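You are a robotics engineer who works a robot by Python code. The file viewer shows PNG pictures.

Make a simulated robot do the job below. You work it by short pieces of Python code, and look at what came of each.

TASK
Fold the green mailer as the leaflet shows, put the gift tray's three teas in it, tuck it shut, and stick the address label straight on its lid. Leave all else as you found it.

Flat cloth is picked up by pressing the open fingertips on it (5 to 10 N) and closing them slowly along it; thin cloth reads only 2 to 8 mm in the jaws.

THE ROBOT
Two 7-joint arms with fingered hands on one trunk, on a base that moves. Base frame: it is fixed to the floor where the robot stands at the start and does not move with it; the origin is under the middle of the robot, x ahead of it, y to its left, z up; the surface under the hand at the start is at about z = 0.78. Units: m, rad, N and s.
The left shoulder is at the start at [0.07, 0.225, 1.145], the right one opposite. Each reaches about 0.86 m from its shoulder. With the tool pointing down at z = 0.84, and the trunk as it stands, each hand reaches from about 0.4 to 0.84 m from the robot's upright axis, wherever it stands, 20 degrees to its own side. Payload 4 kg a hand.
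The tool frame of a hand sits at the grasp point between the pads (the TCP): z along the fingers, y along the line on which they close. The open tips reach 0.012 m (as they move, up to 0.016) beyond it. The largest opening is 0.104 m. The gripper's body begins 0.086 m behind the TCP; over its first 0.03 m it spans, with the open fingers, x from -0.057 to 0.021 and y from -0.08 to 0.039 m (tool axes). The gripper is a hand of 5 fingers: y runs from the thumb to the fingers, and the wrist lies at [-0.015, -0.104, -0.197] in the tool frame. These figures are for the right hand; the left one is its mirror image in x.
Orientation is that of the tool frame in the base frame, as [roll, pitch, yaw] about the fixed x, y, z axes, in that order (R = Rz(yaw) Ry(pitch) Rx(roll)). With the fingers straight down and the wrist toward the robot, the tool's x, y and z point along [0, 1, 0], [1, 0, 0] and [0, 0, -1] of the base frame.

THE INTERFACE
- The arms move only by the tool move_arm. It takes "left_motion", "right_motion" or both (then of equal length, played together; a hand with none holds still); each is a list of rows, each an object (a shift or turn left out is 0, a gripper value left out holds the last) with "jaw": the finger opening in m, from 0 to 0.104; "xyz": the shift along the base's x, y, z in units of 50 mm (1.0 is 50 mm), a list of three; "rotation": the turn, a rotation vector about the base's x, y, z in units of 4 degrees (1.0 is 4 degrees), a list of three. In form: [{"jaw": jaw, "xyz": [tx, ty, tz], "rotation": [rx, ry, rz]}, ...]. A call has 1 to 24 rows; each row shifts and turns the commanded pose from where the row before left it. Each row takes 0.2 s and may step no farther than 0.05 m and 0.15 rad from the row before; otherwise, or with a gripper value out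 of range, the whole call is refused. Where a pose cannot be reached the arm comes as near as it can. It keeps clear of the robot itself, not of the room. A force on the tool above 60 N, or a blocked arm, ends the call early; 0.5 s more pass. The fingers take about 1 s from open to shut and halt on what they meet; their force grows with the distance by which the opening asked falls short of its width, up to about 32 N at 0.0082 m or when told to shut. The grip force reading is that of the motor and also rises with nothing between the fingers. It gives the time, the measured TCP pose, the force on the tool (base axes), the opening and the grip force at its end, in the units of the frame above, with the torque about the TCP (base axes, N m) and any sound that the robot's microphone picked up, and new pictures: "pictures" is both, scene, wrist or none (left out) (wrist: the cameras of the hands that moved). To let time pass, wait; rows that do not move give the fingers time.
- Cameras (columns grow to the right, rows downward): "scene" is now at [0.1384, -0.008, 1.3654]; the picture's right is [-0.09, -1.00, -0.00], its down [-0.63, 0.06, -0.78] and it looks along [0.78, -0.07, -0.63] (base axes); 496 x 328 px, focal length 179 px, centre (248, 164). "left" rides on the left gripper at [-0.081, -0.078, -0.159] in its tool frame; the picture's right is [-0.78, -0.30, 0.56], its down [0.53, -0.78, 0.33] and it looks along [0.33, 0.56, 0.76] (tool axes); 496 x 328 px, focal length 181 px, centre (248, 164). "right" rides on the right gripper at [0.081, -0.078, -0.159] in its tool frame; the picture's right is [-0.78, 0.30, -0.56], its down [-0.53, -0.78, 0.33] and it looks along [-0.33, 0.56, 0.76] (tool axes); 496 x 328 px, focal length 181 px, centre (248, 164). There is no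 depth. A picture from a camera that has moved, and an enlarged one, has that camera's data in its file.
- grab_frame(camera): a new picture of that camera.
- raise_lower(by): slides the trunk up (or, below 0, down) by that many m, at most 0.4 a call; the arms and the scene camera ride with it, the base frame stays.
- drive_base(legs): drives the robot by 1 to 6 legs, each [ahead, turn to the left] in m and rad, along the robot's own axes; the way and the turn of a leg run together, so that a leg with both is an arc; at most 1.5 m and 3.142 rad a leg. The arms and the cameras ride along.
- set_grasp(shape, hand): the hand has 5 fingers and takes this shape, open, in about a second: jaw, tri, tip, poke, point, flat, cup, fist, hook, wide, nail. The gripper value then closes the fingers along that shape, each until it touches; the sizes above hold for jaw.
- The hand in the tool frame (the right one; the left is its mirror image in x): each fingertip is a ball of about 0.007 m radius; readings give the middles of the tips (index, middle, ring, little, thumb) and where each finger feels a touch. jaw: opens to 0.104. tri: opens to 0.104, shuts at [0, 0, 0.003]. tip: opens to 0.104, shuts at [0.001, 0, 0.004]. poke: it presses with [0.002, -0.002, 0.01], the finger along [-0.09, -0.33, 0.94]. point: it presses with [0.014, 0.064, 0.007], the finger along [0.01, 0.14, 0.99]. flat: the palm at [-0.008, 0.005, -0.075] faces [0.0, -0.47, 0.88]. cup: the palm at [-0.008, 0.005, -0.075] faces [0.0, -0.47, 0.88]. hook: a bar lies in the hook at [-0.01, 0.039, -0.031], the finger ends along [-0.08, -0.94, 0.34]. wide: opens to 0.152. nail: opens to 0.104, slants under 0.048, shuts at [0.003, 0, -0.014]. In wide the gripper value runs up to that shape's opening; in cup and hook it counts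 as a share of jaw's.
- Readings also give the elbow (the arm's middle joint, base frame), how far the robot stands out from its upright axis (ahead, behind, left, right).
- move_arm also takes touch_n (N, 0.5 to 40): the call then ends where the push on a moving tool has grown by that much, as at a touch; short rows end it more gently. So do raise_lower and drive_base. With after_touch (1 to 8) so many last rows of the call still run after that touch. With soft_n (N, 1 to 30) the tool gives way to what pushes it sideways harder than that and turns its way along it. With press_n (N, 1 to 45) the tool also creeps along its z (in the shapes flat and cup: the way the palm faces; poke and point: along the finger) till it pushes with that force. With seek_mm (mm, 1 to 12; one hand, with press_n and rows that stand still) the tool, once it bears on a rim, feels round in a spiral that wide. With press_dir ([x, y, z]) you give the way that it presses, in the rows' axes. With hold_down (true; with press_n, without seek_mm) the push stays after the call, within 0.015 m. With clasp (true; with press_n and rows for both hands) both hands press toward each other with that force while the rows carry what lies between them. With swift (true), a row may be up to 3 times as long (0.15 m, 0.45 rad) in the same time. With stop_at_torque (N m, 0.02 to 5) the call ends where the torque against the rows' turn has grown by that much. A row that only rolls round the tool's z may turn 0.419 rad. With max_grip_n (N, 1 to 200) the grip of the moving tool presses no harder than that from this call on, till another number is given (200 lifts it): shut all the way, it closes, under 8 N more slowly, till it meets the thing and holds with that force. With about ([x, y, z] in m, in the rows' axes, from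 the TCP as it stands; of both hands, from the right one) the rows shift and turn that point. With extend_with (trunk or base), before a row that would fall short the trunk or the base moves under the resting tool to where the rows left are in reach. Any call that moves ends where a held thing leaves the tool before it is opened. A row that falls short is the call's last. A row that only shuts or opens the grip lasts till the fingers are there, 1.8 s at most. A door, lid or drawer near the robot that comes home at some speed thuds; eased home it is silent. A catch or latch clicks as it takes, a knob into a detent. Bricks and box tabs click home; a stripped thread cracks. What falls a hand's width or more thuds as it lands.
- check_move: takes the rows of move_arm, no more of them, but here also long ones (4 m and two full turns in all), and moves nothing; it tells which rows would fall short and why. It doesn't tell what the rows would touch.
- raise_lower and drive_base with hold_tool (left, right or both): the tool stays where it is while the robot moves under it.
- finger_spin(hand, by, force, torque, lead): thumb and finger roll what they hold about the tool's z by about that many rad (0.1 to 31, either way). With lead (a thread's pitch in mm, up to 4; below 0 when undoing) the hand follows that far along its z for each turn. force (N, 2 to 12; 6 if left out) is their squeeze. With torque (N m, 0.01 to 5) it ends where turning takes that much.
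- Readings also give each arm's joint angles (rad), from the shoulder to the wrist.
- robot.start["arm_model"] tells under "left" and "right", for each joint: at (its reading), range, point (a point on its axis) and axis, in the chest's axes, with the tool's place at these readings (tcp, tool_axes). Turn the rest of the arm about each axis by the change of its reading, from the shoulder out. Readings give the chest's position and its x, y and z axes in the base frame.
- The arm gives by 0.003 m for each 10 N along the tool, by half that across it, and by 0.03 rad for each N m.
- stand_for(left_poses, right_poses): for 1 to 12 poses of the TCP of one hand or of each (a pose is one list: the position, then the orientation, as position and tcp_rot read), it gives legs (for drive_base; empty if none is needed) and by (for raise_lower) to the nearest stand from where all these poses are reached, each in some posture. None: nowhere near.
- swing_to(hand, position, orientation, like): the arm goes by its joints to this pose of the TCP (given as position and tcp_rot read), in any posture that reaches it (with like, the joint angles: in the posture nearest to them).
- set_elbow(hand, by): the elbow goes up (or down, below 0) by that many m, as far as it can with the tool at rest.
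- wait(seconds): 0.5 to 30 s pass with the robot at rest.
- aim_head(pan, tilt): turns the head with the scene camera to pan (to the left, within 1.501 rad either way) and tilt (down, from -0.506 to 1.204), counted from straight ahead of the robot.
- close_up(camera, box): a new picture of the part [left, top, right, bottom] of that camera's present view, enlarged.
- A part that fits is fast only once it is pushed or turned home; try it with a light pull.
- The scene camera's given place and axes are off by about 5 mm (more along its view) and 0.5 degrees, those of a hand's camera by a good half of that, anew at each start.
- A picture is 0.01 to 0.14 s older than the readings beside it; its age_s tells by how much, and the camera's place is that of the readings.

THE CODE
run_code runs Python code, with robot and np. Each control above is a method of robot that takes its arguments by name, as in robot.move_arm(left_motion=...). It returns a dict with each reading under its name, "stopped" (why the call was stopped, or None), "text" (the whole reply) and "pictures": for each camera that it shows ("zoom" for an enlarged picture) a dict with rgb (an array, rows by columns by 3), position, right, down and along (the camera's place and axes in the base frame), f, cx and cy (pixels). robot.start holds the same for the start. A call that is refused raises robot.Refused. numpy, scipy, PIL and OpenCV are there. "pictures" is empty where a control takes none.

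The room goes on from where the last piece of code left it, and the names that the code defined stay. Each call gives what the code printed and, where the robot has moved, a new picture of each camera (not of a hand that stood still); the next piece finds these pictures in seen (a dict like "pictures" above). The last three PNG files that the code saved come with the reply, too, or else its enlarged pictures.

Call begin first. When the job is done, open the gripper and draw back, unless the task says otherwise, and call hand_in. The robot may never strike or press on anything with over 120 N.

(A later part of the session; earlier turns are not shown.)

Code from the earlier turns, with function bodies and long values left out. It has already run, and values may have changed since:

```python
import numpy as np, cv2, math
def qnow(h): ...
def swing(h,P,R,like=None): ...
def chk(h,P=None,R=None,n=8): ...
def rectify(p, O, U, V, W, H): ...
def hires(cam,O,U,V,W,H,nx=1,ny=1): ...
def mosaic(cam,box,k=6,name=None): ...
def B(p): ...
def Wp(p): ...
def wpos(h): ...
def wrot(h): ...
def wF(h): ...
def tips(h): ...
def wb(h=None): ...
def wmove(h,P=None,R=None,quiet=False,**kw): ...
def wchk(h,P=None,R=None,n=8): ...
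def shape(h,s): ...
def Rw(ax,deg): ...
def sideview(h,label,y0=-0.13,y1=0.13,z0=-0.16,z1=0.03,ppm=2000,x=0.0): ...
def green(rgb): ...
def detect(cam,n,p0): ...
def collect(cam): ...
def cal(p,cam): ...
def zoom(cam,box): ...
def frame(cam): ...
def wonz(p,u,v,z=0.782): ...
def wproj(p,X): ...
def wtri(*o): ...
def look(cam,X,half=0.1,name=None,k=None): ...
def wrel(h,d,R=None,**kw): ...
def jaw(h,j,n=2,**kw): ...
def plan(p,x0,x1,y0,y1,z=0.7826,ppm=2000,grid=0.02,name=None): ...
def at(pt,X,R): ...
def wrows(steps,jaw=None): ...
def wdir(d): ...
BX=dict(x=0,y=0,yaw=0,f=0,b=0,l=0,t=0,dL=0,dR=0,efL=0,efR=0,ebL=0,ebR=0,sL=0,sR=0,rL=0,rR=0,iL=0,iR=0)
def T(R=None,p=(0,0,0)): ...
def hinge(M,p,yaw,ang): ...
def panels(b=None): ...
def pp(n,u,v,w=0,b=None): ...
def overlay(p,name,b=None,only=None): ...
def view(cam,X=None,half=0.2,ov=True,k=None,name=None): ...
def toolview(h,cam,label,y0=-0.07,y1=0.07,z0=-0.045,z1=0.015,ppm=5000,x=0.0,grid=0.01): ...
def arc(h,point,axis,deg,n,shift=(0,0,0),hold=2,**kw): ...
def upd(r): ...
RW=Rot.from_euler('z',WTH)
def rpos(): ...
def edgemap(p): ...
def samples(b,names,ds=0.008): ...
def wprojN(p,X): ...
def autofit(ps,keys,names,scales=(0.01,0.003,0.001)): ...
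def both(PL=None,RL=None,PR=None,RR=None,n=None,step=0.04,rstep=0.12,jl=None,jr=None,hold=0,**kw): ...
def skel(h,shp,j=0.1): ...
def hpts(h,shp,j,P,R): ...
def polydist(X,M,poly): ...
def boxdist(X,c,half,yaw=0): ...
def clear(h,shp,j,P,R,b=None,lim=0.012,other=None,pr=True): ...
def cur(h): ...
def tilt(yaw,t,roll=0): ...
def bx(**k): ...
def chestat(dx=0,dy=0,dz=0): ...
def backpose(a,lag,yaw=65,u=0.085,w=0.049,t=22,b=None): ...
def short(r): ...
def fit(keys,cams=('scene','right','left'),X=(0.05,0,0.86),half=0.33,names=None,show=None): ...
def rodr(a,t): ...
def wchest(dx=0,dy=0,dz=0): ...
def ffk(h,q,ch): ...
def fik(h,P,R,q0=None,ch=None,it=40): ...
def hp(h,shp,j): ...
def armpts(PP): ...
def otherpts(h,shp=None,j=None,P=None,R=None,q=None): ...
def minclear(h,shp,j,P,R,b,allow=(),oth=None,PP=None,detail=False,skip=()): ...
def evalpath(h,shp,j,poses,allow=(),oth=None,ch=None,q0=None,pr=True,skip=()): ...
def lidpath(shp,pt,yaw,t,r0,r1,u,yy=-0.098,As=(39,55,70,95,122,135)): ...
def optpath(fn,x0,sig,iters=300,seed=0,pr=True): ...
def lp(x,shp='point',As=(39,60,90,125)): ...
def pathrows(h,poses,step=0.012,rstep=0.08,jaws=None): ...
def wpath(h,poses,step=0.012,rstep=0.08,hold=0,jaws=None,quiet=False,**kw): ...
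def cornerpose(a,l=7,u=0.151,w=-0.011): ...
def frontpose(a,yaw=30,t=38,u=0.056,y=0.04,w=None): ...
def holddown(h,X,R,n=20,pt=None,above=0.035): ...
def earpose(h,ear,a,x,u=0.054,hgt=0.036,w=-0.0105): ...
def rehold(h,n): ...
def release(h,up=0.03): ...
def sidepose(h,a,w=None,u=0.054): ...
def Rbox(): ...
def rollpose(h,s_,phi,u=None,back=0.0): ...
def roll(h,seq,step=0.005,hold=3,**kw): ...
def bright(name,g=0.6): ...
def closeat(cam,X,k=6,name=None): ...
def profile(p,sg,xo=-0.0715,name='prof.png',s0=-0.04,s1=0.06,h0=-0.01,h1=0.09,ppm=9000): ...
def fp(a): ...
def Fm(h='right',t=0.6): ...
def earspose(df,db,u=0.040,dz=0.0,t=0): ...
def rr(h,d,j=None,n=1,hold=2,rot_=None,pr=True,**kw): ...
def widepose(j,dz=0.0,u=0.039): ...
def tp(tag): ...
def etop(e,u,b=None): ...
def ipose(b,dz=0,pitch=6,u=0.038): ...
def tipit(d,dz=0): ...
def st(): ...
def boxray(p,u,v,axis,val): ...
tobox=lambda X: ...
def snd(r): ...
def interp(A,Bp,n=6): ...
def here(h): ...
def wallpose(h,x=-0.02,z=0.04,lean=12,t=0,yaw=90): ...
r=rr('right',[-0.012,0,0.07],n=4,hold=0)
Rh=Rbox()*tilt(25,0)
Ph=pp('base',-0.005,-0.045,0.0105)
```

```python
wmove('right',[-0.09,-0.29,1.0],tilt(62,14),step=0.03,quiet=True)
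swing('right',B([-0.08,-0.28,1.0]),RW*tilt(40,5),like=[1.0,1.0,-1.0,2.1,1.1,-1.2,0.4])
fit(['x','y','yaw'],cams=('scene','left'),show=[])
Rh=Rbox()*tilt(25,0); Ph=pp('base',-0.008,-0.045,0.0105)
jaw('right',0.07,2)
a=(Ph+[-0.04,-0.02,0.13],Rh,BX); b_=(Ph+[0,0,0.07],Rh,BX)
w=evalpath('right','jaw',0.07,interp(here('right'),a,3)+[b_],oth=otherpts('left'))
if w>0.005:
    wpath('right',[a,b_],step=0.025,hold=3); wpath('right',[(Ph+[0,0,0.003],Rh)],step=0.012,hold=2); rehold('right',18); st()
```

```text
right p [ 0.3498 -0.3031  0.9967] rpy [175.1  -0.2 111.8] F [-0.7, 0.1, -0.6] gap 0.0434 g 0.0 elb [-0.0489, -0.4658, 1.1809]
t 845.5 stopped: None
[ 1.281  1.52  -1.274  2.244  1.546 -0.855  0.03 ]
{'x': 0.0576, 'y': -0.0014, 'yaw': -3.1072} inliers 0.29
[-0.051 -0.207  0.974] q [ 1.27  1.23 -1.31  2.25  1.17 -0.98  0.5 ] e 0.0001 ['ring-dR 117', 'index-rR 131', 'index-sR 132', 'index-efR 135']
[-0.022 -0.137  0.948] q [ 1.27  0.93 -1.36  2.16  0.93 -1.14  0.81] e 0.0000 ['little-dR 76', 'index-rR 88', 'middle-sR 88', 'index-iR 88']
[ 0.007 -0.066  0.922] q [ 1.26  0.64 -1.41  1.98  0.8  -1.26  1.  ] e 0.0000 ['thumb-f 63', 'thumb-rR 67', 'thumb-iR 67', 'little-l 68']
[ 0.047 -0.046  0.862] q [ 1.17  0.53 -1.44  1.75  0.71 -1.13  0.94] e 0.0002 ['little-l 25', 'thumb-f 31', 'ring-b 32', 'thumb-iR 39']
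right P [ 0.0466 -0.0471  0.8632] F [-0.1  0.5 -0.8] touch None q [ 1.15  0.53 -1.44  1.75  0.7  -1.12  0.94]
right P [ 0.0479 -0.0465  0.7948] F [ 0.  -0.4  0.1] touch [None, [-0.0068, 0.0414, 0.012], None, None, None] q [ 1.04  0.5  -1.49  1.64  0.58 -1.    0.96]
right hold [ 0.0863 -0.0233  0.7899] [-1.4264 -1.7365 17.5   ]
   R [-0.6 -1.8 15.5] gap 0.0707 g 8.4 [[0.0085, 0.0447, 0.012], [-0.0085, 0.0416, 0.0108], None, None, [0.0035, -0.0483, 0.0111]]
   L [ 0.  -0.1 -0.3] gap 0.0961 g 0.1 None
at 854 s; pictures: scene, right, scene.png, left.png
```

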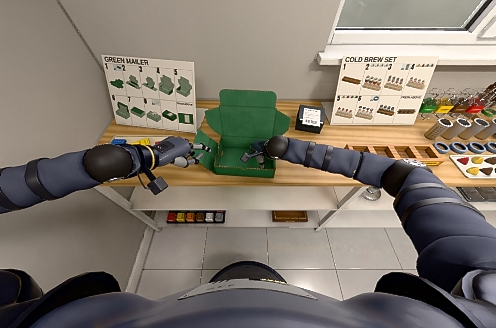

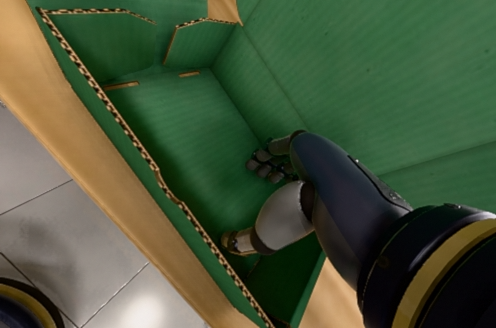

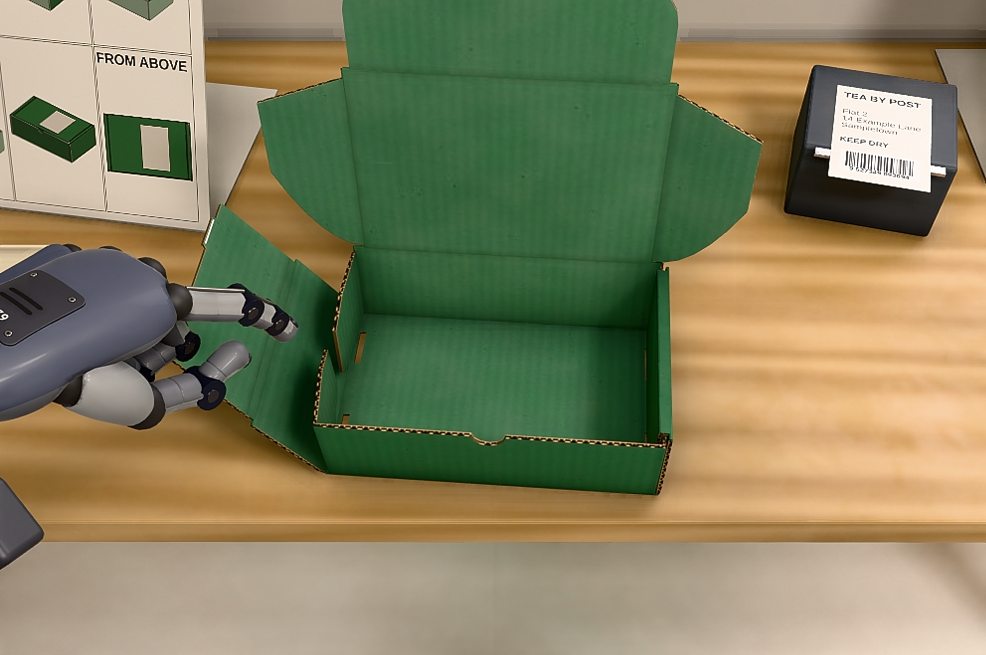

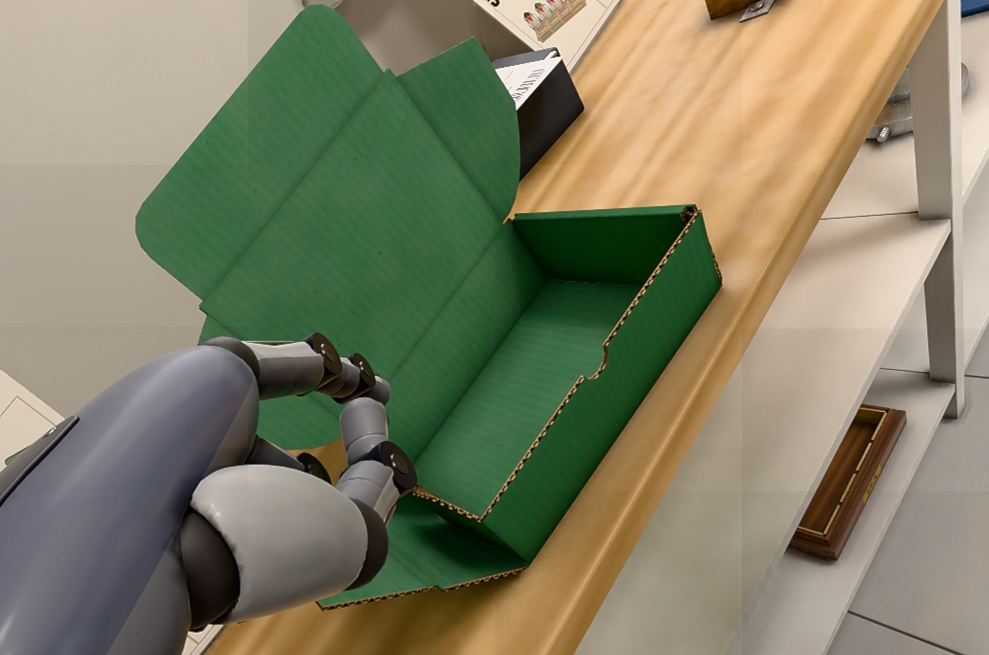

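```python
fit(['x','y','yaw','f','b','l','sL'],show=['scene'])
BX.update(rL=0,iL=0,efL=85,ebL=88)
def rollpose(h,s_,phi,u=None,back=0.0,lean=10,xo=-0.008):
    sg=1 if h=='right' else -1; n='R' if h=='right' else 'L'
    b=bx(**{'s'+n:s_,'r'+n:phi/2,'i'+n:phi/2,'ef'+n:min(91,max(BX['ef'+n],s_)),'eb'+n:min(91,max(BX['eb'+n],s_))})
    u=np.interp(phi,[0,100,135,180],[0.052,0.05,0.047,0.042]) if u is None else u
    Ft=pp('i'+n,u,0,-0.0095-back-0.007*np.clip((72-s_)/23,0,1),b)
    Th=pp('s'+n,np.interp(phi,[85,135,180],[0.046,0.036,0.027]),0,-0.0095,b)
    d=Rbox().inv().apply(Ft-Th)
    if phi>=85: t=np.degrees(np.arctan2(d[2],sg*d[1])); j=np.hypot(d[1],d[2])-0.0145
    else: t=np.interp(phi,[0,45,85],[42,40,31.5]); j=0.0635
    R=Rbox()*Rw('y',-lean)*tilt(sg*88,t); return at(np.array([-sg*0.011,j/2+0.0072,0.003]),Ft+Rbox().apply([xo,0,0]),R),R,b,j
seq=[(53,0,None,0.008),(70,2),(84,10),(90,25),(90,45),(90,65),(90,85),(90,105),(90,120),(90,135),(90,150),(90,165),(90,178)]
ps=[rollpose('left',*a) for a in seq]; oth=otherpts('right')
pre=(ps[0][0]+[-0.03,0.04,0.05],ps[0][1],BX)
print(np.round(qnow('left'),2))
for q0 in (qnow('left'),[0.5,0.7,-1.0,1.3,-0.5,0.9,1.0]):
    q=q0
    for a,p in zip(['pre']+seq,[pre+(0.0635,)]+ps):
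        q,e,PP=fik('left',p[0],p[1],q); d=minclear('left','jaw',max(p[3],0),p[0],p[1],p[2],[(n,'iL') for n in ('index','middle','ring')]+[('thumb','sL')],oth,PP,True)
        print(a[:2],round(p[3],3),np.round(p[0],3),np.round(q,2),'%.4f'%e,['%s-%s %.0f'%(n,k,v*1000) for v,n,k in d])
```

```text
{'x': 0.0599, 'y': -0.0005, 'yaw': -4.1331, 'f': 82.6508, 'b': 85.5291, 'l': -0.0035, 'sL': 53.8752} inliers 0.36
[ 1.06  1.29 -1.33  2.43  0.7  -0.77  0.78]
pr 0.064 [0.032 0.282 0.894] [ 0.76  0.72 -0.56  0.84  2.26 -1.7  -1.89] 0.0005 ['thumb-tray 56', 'little-iL 67', 'thumb-table 79', 'index-rL 107']
(53, 0) 0.064 [0.062 0.242 0.844] [ 0.87  0.54 -0.64  0.52  2.19 -1.71 -2.06] 0.0008 ['little-iL 16', 'thumb-table 29', 'thumb-tray 45', 'index-rL 47']
(70, 2) 0.064 [0.058 0.198 0.873] [ 0.76  0.57 -0.56  0.85  2.16 -1.57 -1.86] 0.0002 ['little-iL 11', 'index-rL 42', 'index-sL 48', 'thumb-table 59']
(84, 10) 0.064 [0.056 0.16  0.884] [ 0.72  0.55 -0.54  1.    2.13 -1.48 -1.77] 0.0001 ['little-iL 17', 'index-rL 41', 'index-sL 48', 'index-efL 50']
(90, 25) 0.064 [0.054 0.133 0.883] [ 0.7   0.52 -0.55  1.06  2.09 -1.42 -1.73] 0.0001 ['little-iL 22', 'thumb-rL 36', 'thumb-efL 41', 'thumb-ebL 46']
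(90, 45) 0.064 [0.052 0.116 0.875] [ 0.69  0.5  -0.56  1.09  2.06 -1.38 -1.72] 0.0000 ['thumb-rL 19', 'thumb-efL 23', 'thumb-iL 23', 'thumb-ebL 31']
(90, 65) 0.064 [0.051 0.104 0.864] [ 0.69  0.51 -0.61  1.14  2.   -1.31 -1.67] 0.0000 ['thumb-efL 12', 'thumb-rL 13', 'thumb-iL 20', 'thumb-ebL 22']
(90, 85) 0.061 [0.05  0.095 0.849] [ 0.69  0.5  -0.64  1.16  1.96 -1.27 -1.65] 0.0000 ['thumb-efL 4', 'thumb-rL 13', 'thumb-ebL 17', 'thumb-iL 20']
(90, 105) 0.056 [0.049 0.094 0.838] [ 0.73  0.55 -0.77  1.28  1.83 -1.16 -1.49] 0.0001 ['thumb-efL 4', 'thumb-rL 11', 'thumb-iL 18', 'thumb-ebL 19']
(90, 120) 0.05 [0.048 0.095 0.83 ] [ 0.77  0.58 -0.86  1.34  1.72 -1.11 -1.38] 0.0000 ['thumb-efL 4', 'thumb-rL 10', 'thumb-iL 17', 'thumb-ebL 20']
(90, 135) 0.042 [0.047 0.098 0.823] [ 0.82  0.59 -0.93  1.38  1.61 -1.09 -1.26] 0.0000 ['thumb-efL 4', 'thumb-rL 9', 'little-iL 15', 'thumb-ebL 21']
(90, 150) 0.033 [0.047 0.102 0.817] [ 0.85  0.59 -0.99  1.4   1.52 -1.09 -1.17] 0.0000 ['thumb-efL 4', 'thumb-rL 8', 'little-iL 11', 'thumb-ebL 22']
(90, 165) 0.022 [0.048 0.107 0.813] [ 0.88  0.59 -1.03  1.42  1.46 -1.1  -1.11] 0.0000 ['thumb-efL 4', 'little-iL 7', 'thumb-rL 9', 'ring-ebL 18']
(90, 178) 0.013 [0.048 0.112 0.81 ] [ 0.88  0.59 -1.04  1.41  1.44 -1.1  -1.1 ] 0.0001 ['little-iL 3', 'thumb-efL 4', 'ring-ebL 8', 'middle-sL 11']
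pr 0.064 [0.032 0.282 0.894] [ 0.92  0.84 -1.06  0.84 -0.51  1.59  1.11] 0.0002 ['thumb-tray 56', 'little-iL 67', 'thumb-table 79', 'index-rL 107']
(53, 0) 0.064 [0.062 0.242 0.844] [ 1.03  0.62 -1.35  0.52 -0.35  1.61  0.95] 0.0005 ['little-iL 16', 'thumb-table 29', 'thumb-tray 45', 'index-rL 47']
(70, 2) 0.064 [0.058 0.198 0.873] [ 1.02  0.72 -1.32  0.85 -0.37  1.4   1.06] 0.0001 ['little-iL 11', 'index-rL 42', 'index-sL 48', 'thumb-table 59']
(84, 10) 0.064 [0.056 0.16  0.884] [ 1.02  0.73 -1.31  1.   -0.39  1.27  1.12] 0.0000 ['little-iL 17', 'index-rL 41', 'index-sL 48', 'index-efL 50']
(90, 25) 0.064 [0.054 0.133 0.883] [ 1.02  0.72 -1.32  1.06 -0.4   1.19  1.15] 0.0000 ['little-iL 22', 'thumb-rL 36', 'thumb-efL 41', 'thumb-ebL 46']
(90, 45) 0.064 [0.052 0.116 0.875] [ 1.02  0.7  -1.33  1.09 -0.42  1.14  1.16] 0.0000 ['thumb-rL 19', 'thumb-efL 23', 'thumb-iL 23', 'thumb-ebL 31']
(90, 65) 0.064 [0.051 0.104 0.864] [ 1.03  0.7  -1.37  1.14 -0.48  1.05  1.2 ] 0.0000 ['thumb-efL 12', 'thumb-rL 13', 'thumb-iL 20', 'thumb-ebL 22']
(90, 85) 0.061 [0.05  0.095 0.849] [ 1.04  0.68 -1.39  1.16 -0.52  0.99  1.23] 0.0000 ['thumb-efL 4', 'thumb-rL 13', 'thumb-ebL 17', 'thumb-iL 20']
(90, 105) 0.056 [0.049 0.094 0.838] [ 1.13  0.7  -1.51  1.28 -0.69  0.84  1.41] 0.0002 ['thumb-efL 4', 'thumb-rL 11', 'thumb-iL 18', 'thumb-ebL 19']
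(90, 120) 0.05 [0.048 0.095 0.83 ] [ 1.2   0.7  -1.61  1.34 -0.82  0.76  1.56] 0.0001 ['thumb-efL 4', 'thumb-rL 10', 'thumb-iL 17', 'thumb-ebL 20']
(90, 135) 0.042 [0.047 0.098 0.823] [ 1.27  0.68 -1.7   1.38 -0.95  0.71  1.72] 0.0001 ['thumb-efL 4', 'thumb-rL 9', 'little-iL 15', 'thumb-ebL 21']
(90, 150) 0.033 [0.047 0.102 0.817] [ 1.32  0.66 -1.76  1.4  -1.07  0.69  1.86] 0.0001 ['thumb-efL 4', 'thumb-rL 8', 'little-iL 11', 'thumb-ebL 22']
(90, 165) 0.022 [0.048 0.107 0.813] [ 1.35  0.65 -1.8   1.42 -1.16  0.69  1.96] 0.0001 ['thumb-efL 4', 'little-iL 7', 'thumb-rL 9', 'ring-ebL 18']
(90, 178) 0.013 [0.048 0.112 0.81 ] [ 1.35  0.65 -1.81  1.41 -1.18  0.69  1.97] 0.0002 ['little-iL 3', 'thumb-efL 4', 'ring-ebL 8', 'middle-sL 11']
at 854 s; pictures: right.png, left.png, scene.png
```

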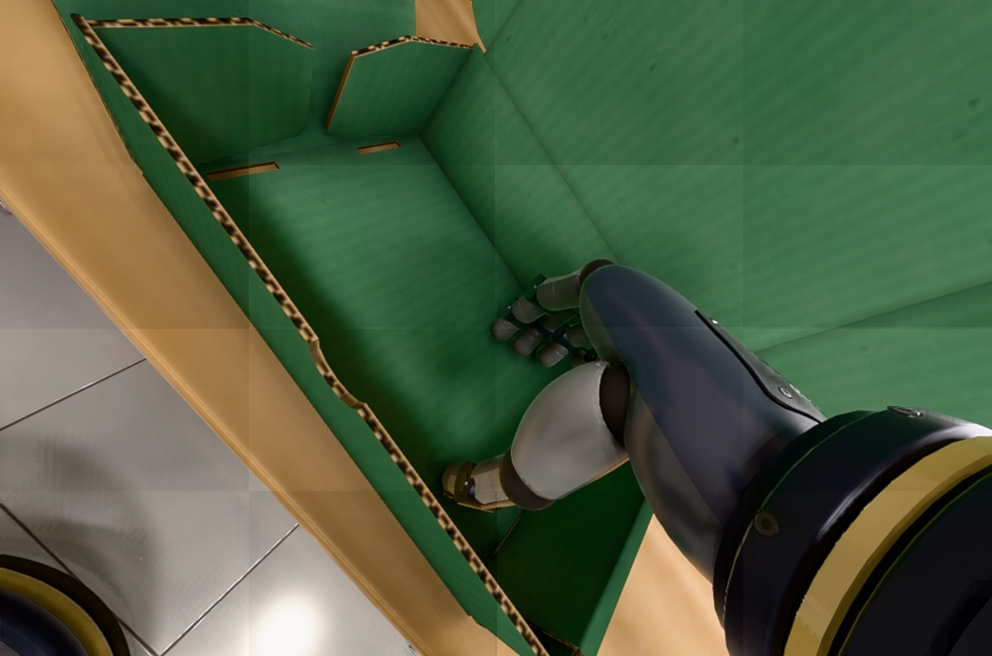

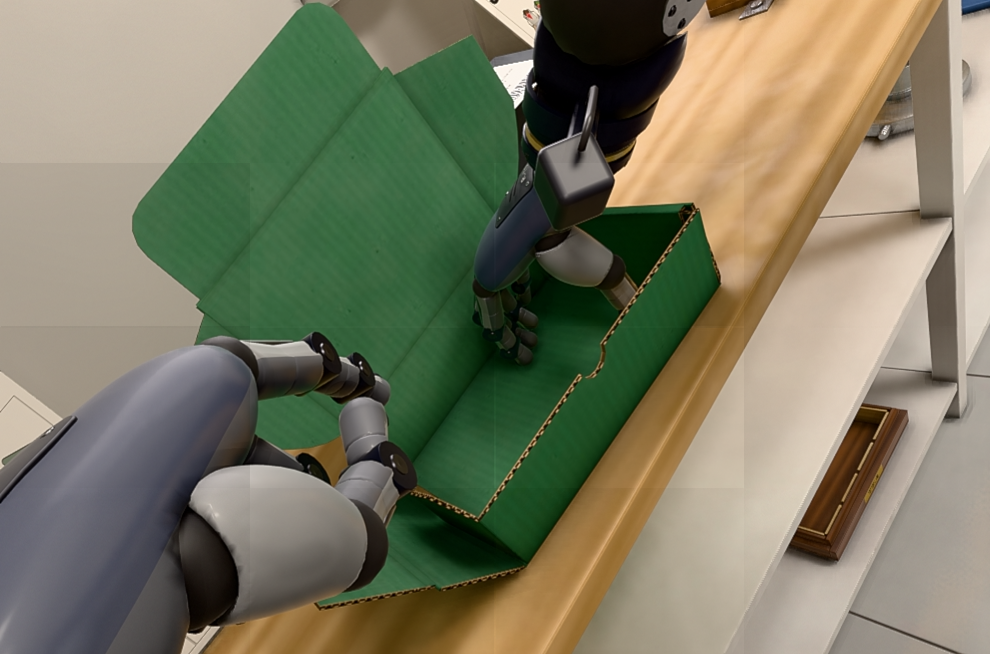

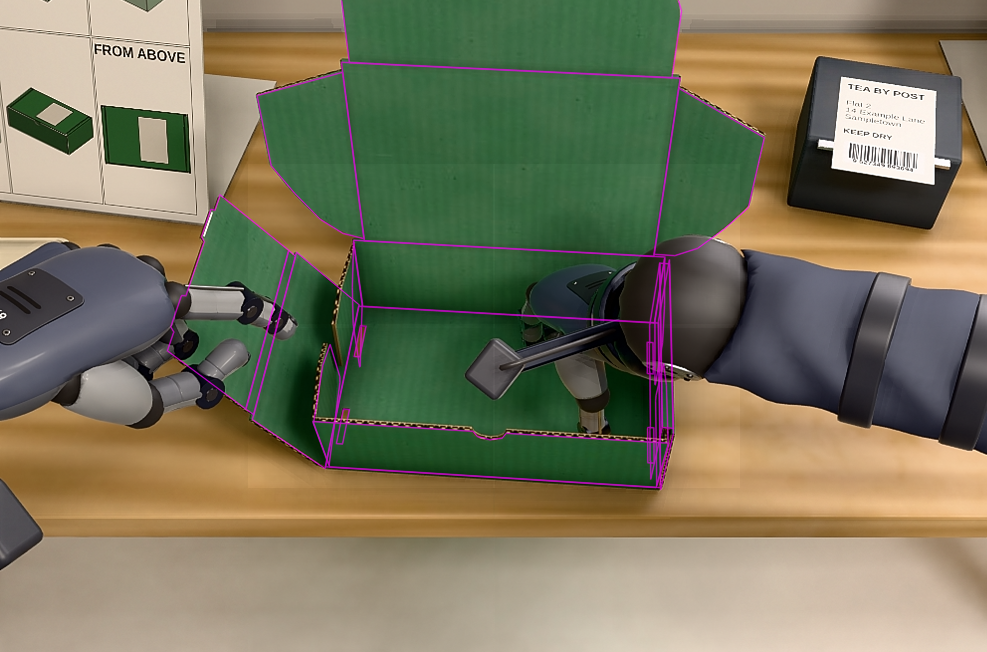

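```python
shape('left','jaw'); jaw('left',0.0635,3)
a=(np.array([-0.03,0.25,0.97]),Rbox()*tilt(-60,8),BX); b_=(np.array([0.015,0.275,0.95]),Rbox()*Rw('y',-10)*tilt(-88,25),BX)
w=evalpath('left','jaw',0.0635,interp(here('left'),a,3)+interp(a,b_,4)+interp(b_,pre,3),oth=oth)
if w>0.005:
    wpath('left',[a,b_],step=0.025,rstep=0.08,hold=2); wpath('left',[pre],step=0.02,hold=3)
    view('scene',pp('base',0,0.25,0.05),half=0.3,ov=False)
```

```text
[-0.065  0.189  0.961] q [ 1.19  1.34 -1.39  2.27  1.19 -0.63  0.24] e 0.0002 ['ring-iL 73', 'index-OTHER 114', 'index-f 118', 'middle-rL 119']
[-0.047  0.22   0.965] q [ 1.25  1.34 -1.39  2.09  1.67 -0.69 -0.32] e 0.0000 ['middle-iL 69', 'middle-rL 123', 'middle-sL 129', 'index-f 130']
[-0.03  0.25  0.97] q [ 1.27  1.29 -1.35  1.9   1.95 -0.88 -0.71] e 0.0000 ['middle-iL 70', 'index-rL 132', 'index-sL 138', 'index-f 147']
[-0.019  0.256  0.965] q [ 1.19  1.27 -1.29  1.78  2.13 -0.91 -1.02] e 0.0001 ['middle-iL 69', 'index-rL 131', 'index-sL 138', 'little-dL 147']
[-0.008  0.262  0.96 ] q [ 1.09  1.22 -1.19  1.65  2.27 -1.01 -1.28] e 0.0002 ['middle-iL 67', 'index-rL 131', 'index-sL 138', 'little-dL 142']
[0.004 0.269 0.955] q [ 1.    1.14 -1.07  1.5   2.34 -1.16 -1.49] e 0.0002 ['middle-iL 67', 'thumb-tray 129', 'index-rL 132', 'little-dL 138']
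[0.015 0.275 0.95 ] q [ 0.94  1.04 -0.96  1.34  2.35 -1.34 -1.67] e 0.0002 ['middle-iL 67', 'thumb-tray 118', 'index-rL 133', 'little-dL 136']
[0.021 0.277 0.931] q [ 0.85  0.96 -0.84  1.2   2.37 -1.43 -1.75] e 0.0002 ['index-iL 56', 'thumb-tray 96', 'thumb-table 122', 'index-rL 123']
[0.026 0.279 0.913] q [ 0.79  0.86 -0.73  1.04  2.35 -1.54 -1.83] e 0.0002 ['index-iL 47', 'thumb-tray 76', 'thumb-table 101', 'index-rL 114']
[0.032 0.282 0.894] q [ 0.75  0.72 -0.55  0.84  2.26 -1.7  -1.89] e 0.0005 ['index-iL 43', 'thumb-tray 56', 'thumb-table 79', 'index-rL 107']
left P [0.0139 0.2759 0.9512] F [-0.3  0.2  0.2] touch None q [ 1.08  1.09 -1.18  1.34  2.47 -1.28 -1.72]
left P [0.0335 0.2832 0.895 ] F [-0.6  0.1 -0.3] touch None q [ 0.9   0.82 -0.97  0.82  2.57 -1.62 -2.01]
at 862 s; pictures: scene, right, left, scene.png
```

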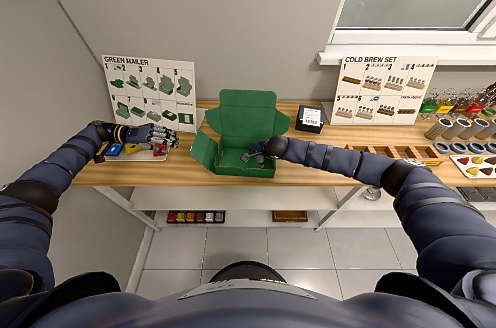

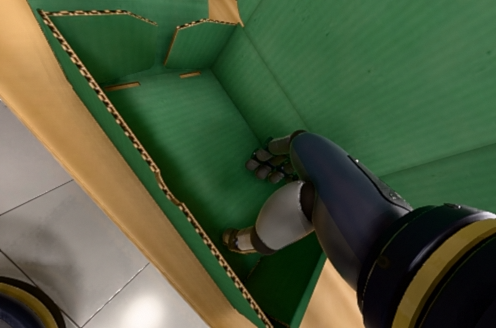

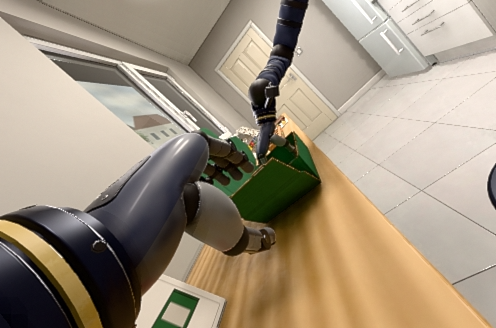

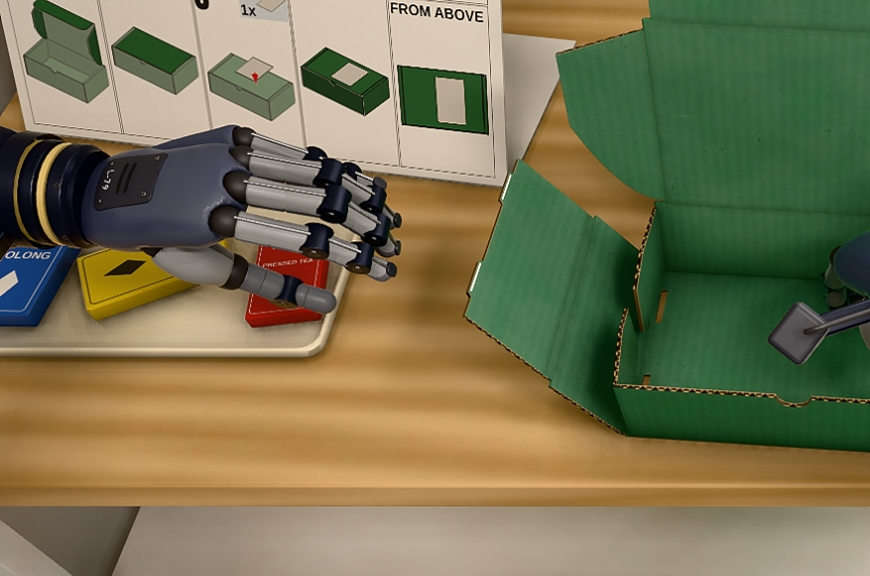

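```python
p1=(ps[0][0]+[-0.005,0.008,0.008],ps[0][1],BX)
rows=pathrows('left',[p1]+ps[1:8],step=0.05,rstep=0.15); print(len(rows),robot.check_move(left_motion=rows[:24])['text'])
evalpath('left','jaw',0.0635,interp(here('left'),p1,3))
wpath('left',[p1],step=0.012,hold=3); st()
wpath('left',[rollpose('left',60,0),ps[1],ps[2],ps[3]],step=0.006,hold=3); st()
BX.update(ps[3][2])
view('scene',pp('base',0,0.05,0.07),half=0.25,ov=True); view('right',pp('base',0,0.11,0.05),half=0.15,ov=False); bright('right.png',0.7)
```

```text
11 every row is in reach
left fingertips at the last pose, as now bent (base frame): [[0.569, -0.024, 0.848], [0.585, -0.03, 0.85], [0.599, -0.034, 0.857], [0.613, -0.037, 0.872], [0.605, 0.04, 0.82]]
[0.041 0.272 0.881] q [ 0.79  0.68 -0.59  0.76  2.25 -1.7  -1.94] e 0.0005 ['index-iL 31', 'thumb-tray 52', 'thumb-table 66', 'index-rL 91']
[0.049 0.261 0.866] q [ 0.81  0.63 -0.61  0.69  2.22 -1.7  -1.98] e 0.0006 ['middle-iL 20', 'thumb-tray 47', 'thumb-table 51', 'index-rL 74']
[0.057 0.25  0.852] q [ 0.84  0.58 -0.63  0.59  2.2  -1.7  -2.03] e 0.0007 ['middle-iL 16', 'thumb-table 37', 'thumb-tray 46', 'index-rL 58']
left P [0.0568 0.2485 0.8519] F [-0.1  0.5  0.6] touch None q [ 0.93  0.63 -0.98  0.57  2.5  -1.64 -2.1 ]
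   R [ 1.  -0.4 17.4] gap 0.0659 g 0.1 [None, [-0.0094, 0.0389, 0.0107], None, None, [0.0026, -0.046, 0.0116]]
   L [ 0.3 -0.1  0. ] gap 0.0648 g 0.0 None
left P [0.0533 0.1328 0.8833] F [0.  1.3 0. ] touch [[-0.01, 0.0423, 0.0119], None, None, None, None] q [ 0.83  0.65 -0.9   1.08  2.39 -1.28 -1.83]
   R [ 0.3 -0.4 17.4] gap 0.0659 g 0.1 [None, [-0.0089, 0.0391, 0.0105], None, None, [0.0027, -0.0453, 0.0111]]
   L [0.4 1.6 0.4] gap 0.0641 g 0.1 [[-0.01, 0.0423, 0.0119], None, None, None, None]
at 869 s; pictures: scene, left, scene.png, right.png
```

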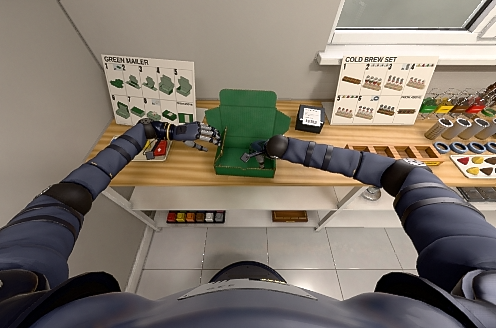

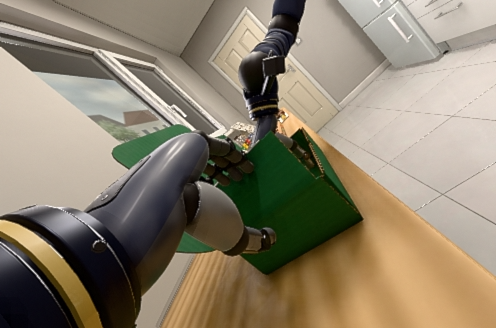

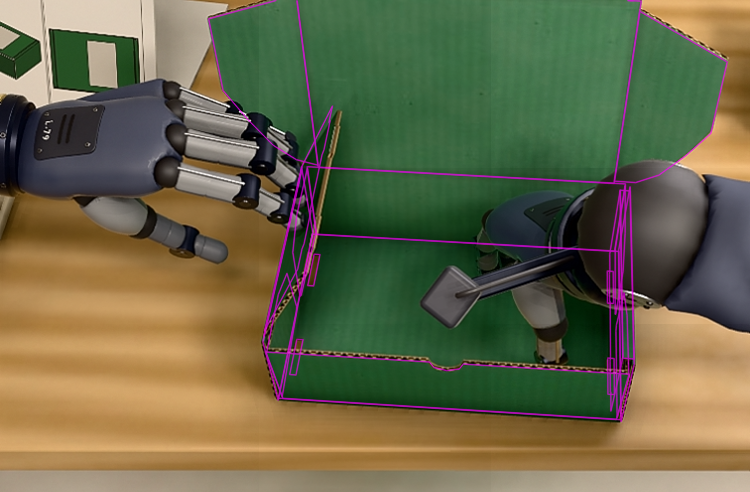

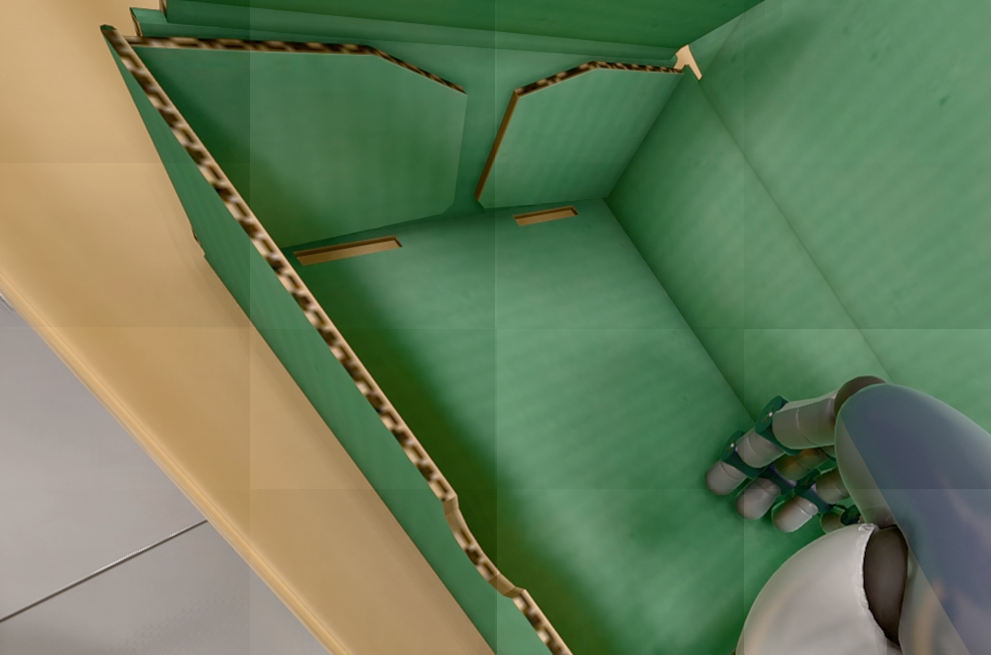

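```python
wpath('left',ps[4:7],step=0.005,hold=3); st()
roll('left',[(90,105),(90,118)],step=0.004); st()
view('scene',pp('base',0,0.05,0.07),half=0.25,ov=True); view('right',pp('base',0,0.11,0.05),half=0.15,ov=False); bright('right.png',0.7)
view('left',pp('base',-0.05,0.113,0.06),half=0.07,ov=False); bright('left.png',0.7)
```

```text
left P [0.0497 0.0951 0.849 ] F [0.3 0.7 0.7] touch [[-0.0091, 0.0401, 0.0108], None, None, None, None] q [ 0.83  0.62 -1.    1.16  2.27 -1.11 -1.76]
   R [ 0.9 -0.4 17.3] gap 0.0659 g 0.8 [None, [-0.0092, 0.0396, 0.0106], None, None, [0.0023, -0.0464, 0.0118]]
   L [0.1 1.2 1.5] gap 0.0613 g 0.1 [[-0.0091, 0.0401, 0.0108], None, None, None, None]
left P [0.0474 0.0948 0.8315] F [0.4 3.  3.7] touch [[-0.0067, 0.0298, 0.0082], [0.007, 0.0327, 0.0124], None, None, [0.0008, -0.0259, 0.0052]] q [ 0.94  0.66 -1.16  1.33  1.98 -0.94 -1.45]
   gap 0.0504 grip 3.8 []
   R [ 1.  -0.5 17. ] gap 0.0661 g 0.6 [None, [-0.0096, 0.0379, 0.0115], None, None, [0.0035, -0.046, 0.0112]]
   L [0.7 1.8 2.4] gap 0.0504 g 3.8 [[-0.0067, 0.0298, 0.0082], [0.007, 0.0327, 0.0124], None, None, [0.0008, -0.0259, 0.0052]]
at 875 s; pictures: scene, left, scene.png, right.png, left.png
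```

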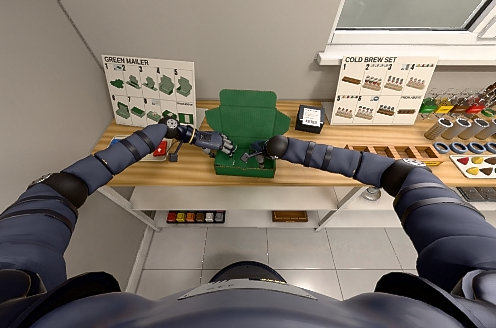

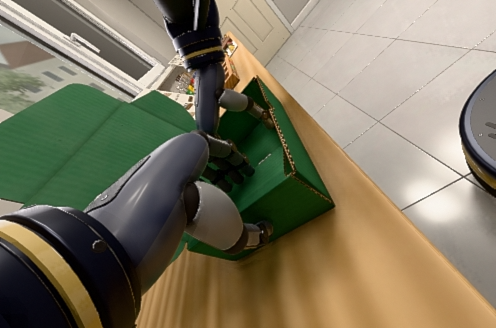

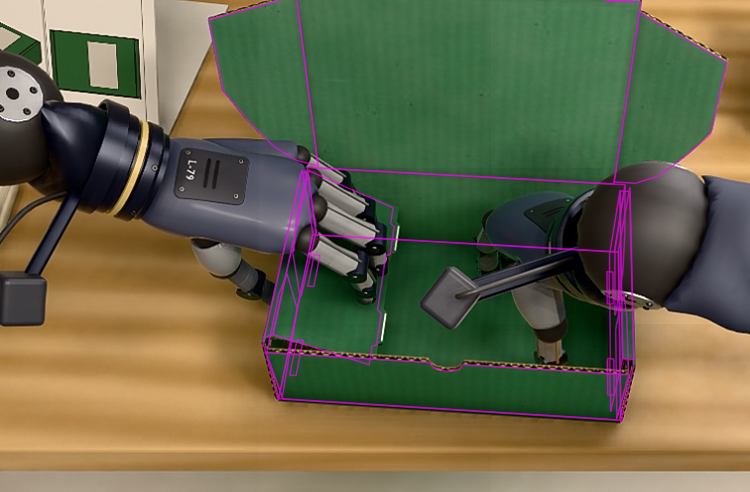

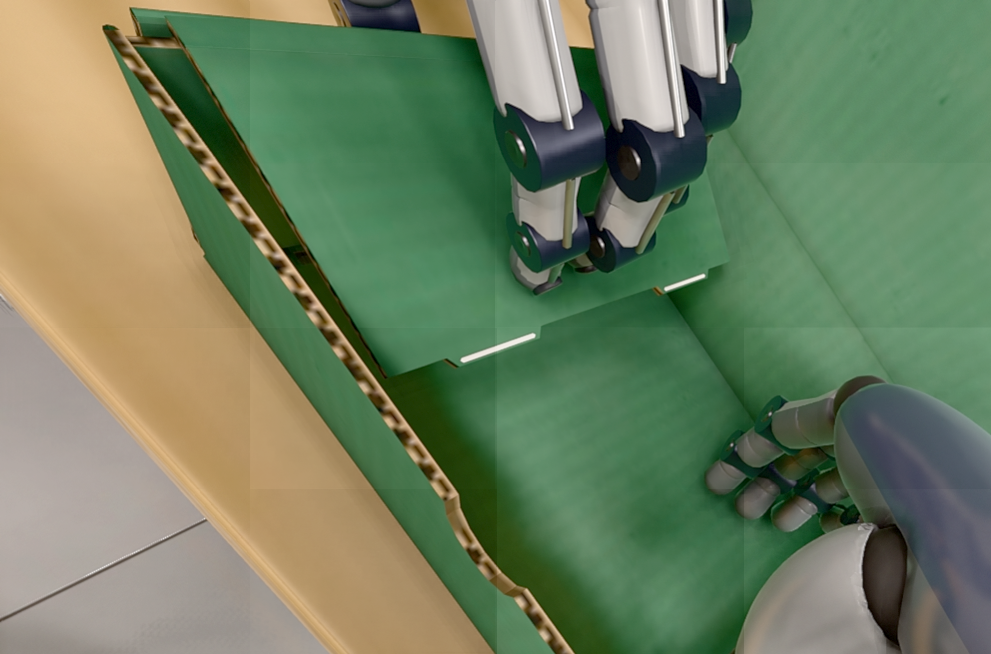

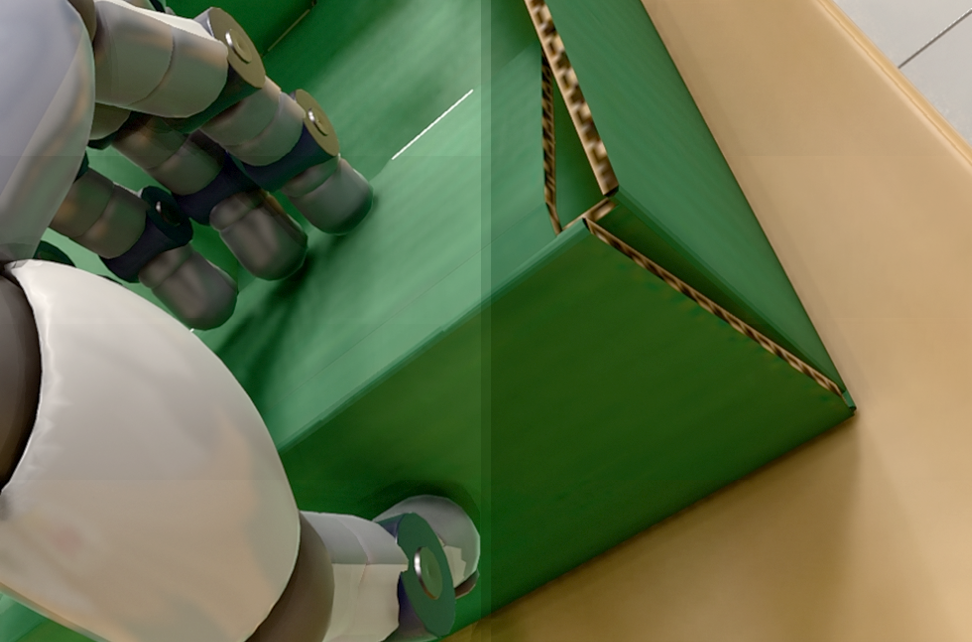

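```python
for a in ((90,135),(90,150),(90,165)):
    r=roll('left',[a],step=0.004,max_grip_n=14); snd(r); st()
    if np.linalg.norm(wF('left'))>10: break
view('right',pp('base',0,0.11,0.03),half=0.13,ov=False); bright('right.png',0.7)
view('left',pp('base',-0.05,0.113,0.06),half=0.07,ov=False); bright('left.png',0.7)
```

```text
left P [0.0485 0.0998 0.825 ] F [-0.7  2.5  3.6] touch [[-0.006, 0.0239, 0.0078], [0.0083, 0.0241, 0.0101], None, None, [0.0007, -0.0212, 0.0041]] q [ 1.02  0.67 -1.28  1.38  1.85 -0.91 -1.29]
   gap 0.0395 grip 2.9 []
   R [ 0.9 -0.5 16.8] gap 0.0661 g 0.8 [None, [-0.0094, 0.0388, 0.0115], None, None, [0.0033, -0.0457, 0.0112]]
   L [-0.6  1.7  2.9] gap 0.0395 g 2.9 [[-0.006, 0.0239, 0.0078], [0.0083, 0.0241, 0.0101], None, None, [0.0007, -0.0212, 0.0041]]
left P [0.047  0.102  0.8149] F [1.2 1.5 3.2] touch [[-0.0074, 0.0207, 0.0059], None, None, None, [0.0004, -0.0175, 0.0035]] q [ 1.05  0.66 -1.34  1.4   1.74 -0.9  -1.19]
   gap 0.0357 grip 8.0 []
   R [ 0.9 -0.7 17.1] gap 0.0661 g 0.5 [None, [-0.009, 0.0397, 0.0119], None, None, [0.0041, -0.046, 0.0113]]
   L [1.3 5.1 4.9] gap 0.0357 g 8.0 [[-0.0074, 0.0207, 0.0059], None, None, None, [0.0004, -0.0175, 0.0035]]
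left P [0.0481 0.1083 0.812 ] F [-0.3  4.4  2.7] touch [[-0.0058, 0.0125, 0.0052], [0.0105, 0.0118, 0.0048], [0.0265, 0.0105, 0.0025], None, [0.0, -0.0111, 0.0026]] q [ 1.08  0.65 -1.38  1.42  1.67 -0.91 -1.1 ]
   gap 0.0234 grip 7.9 []
   R [ 0.9 -0.6 16.9] gap 0.0661 g 1.2 [None, [-0.0097, 0.0379, 0.0107], None, None, [0.0031, -0.0459, 0.0112]]
   L [0.4 4.6 2.1] gap 0.0234 g 7.9 [[-0.0058, 0.0125, 0.0052], [0.0105, 0.0118, 0.0048], [0.0265, 0.0105, 0.0025], None, [0.0, -0.0111, 0.0026]]
at 880 s; pictures: scene, left, right.png, left.png
```

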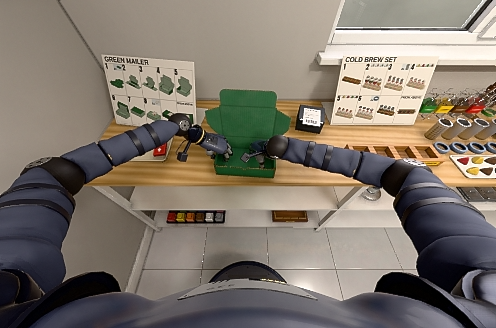

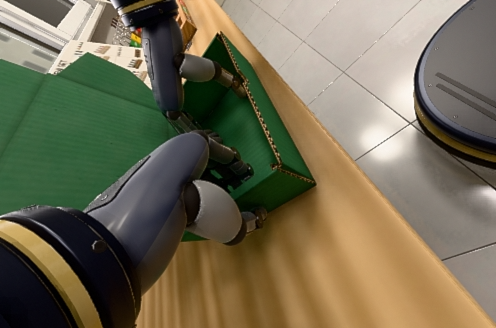

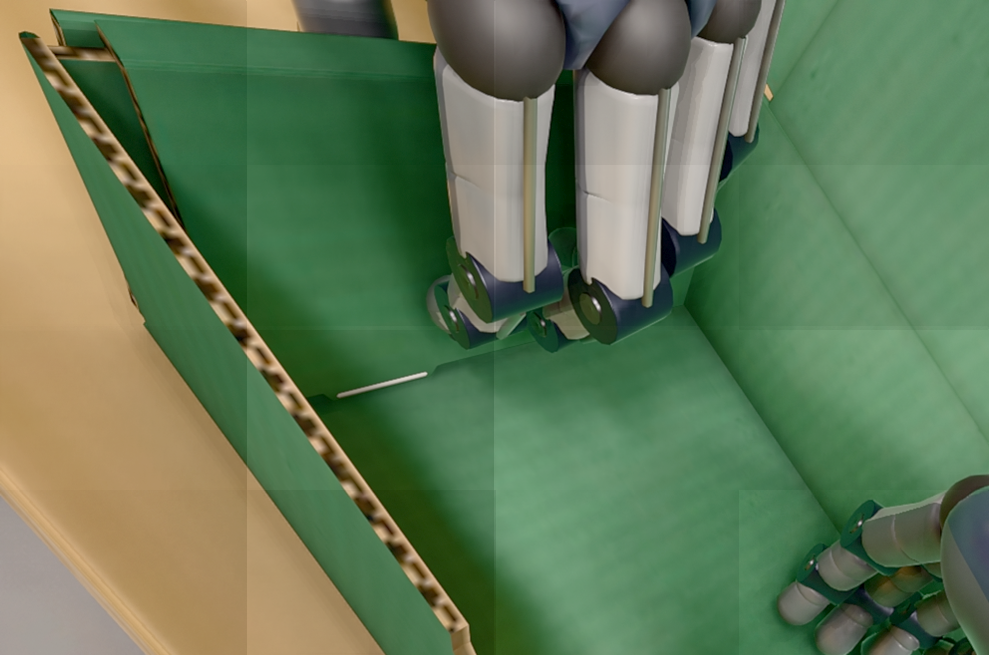

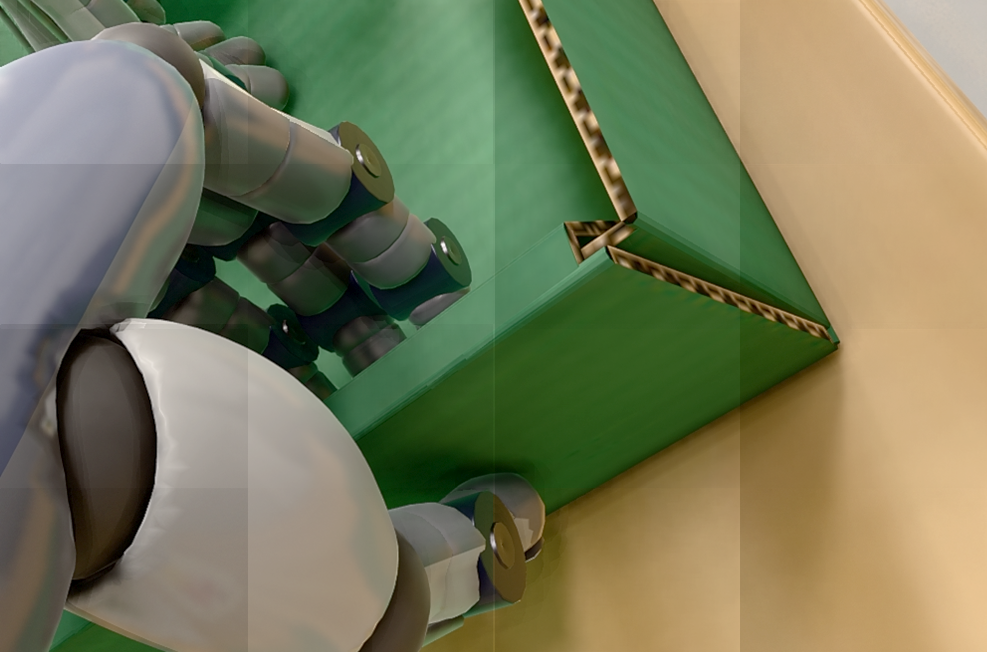

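```python
ey=Rbox().apply([0,1,0]); ex=Rbox().apply([1,0,0])
r=rr('left',0.004*ey,j=0.016,n=2,hold=3,pr=False,max_grip_n=12); snd(r); st()
r=rr('left',0.002*ey,j=0.0,n=2,hold=5,pr=False,max_grip_n=12); snd(r); st()
view('right',pp('base',0,0.11,0.03),half=0.13,ov=False); bright('right.png',0.7)
closeat('left',pp('base',-0.072,0.113,0.066),k=10)
```

```text
R [ 0.9  0.  16.8] gap 0.0661 g 0.3 [None, [-0.0085, 0.0396, 0.0111], None, None, [0.0029, -0.0458, 0.011]]
   L [-0.8  2.3  1.7] gap 0.0221 g 11.5 [[-0.0061, 0.0114, 0.0058], [0.0112, 0.0123, 0.0055], [0.0268, 0.0108, 0.0019], None, [0.0006, -0.0107, 0.0027]]
   R [ 0.9  0.2 17.1] gap 0.0661 g 0.8 [None, [-0.009, 0.0391, 0.0107], None, None, [0.0024, -0.0458, 0.0104]]
   L [ 0.4 -1.7  0.9] gap 0.0198 g 11.8 [[-0.005, 0.0129, 0.0053], [0.0115, 0.0123, 0.0052], [0.0281, 0.011, 0.0014], None, [0.0, -0.0093, 0.0023]]
at 883 s; pictures: scene, left, right.png, left.png
```

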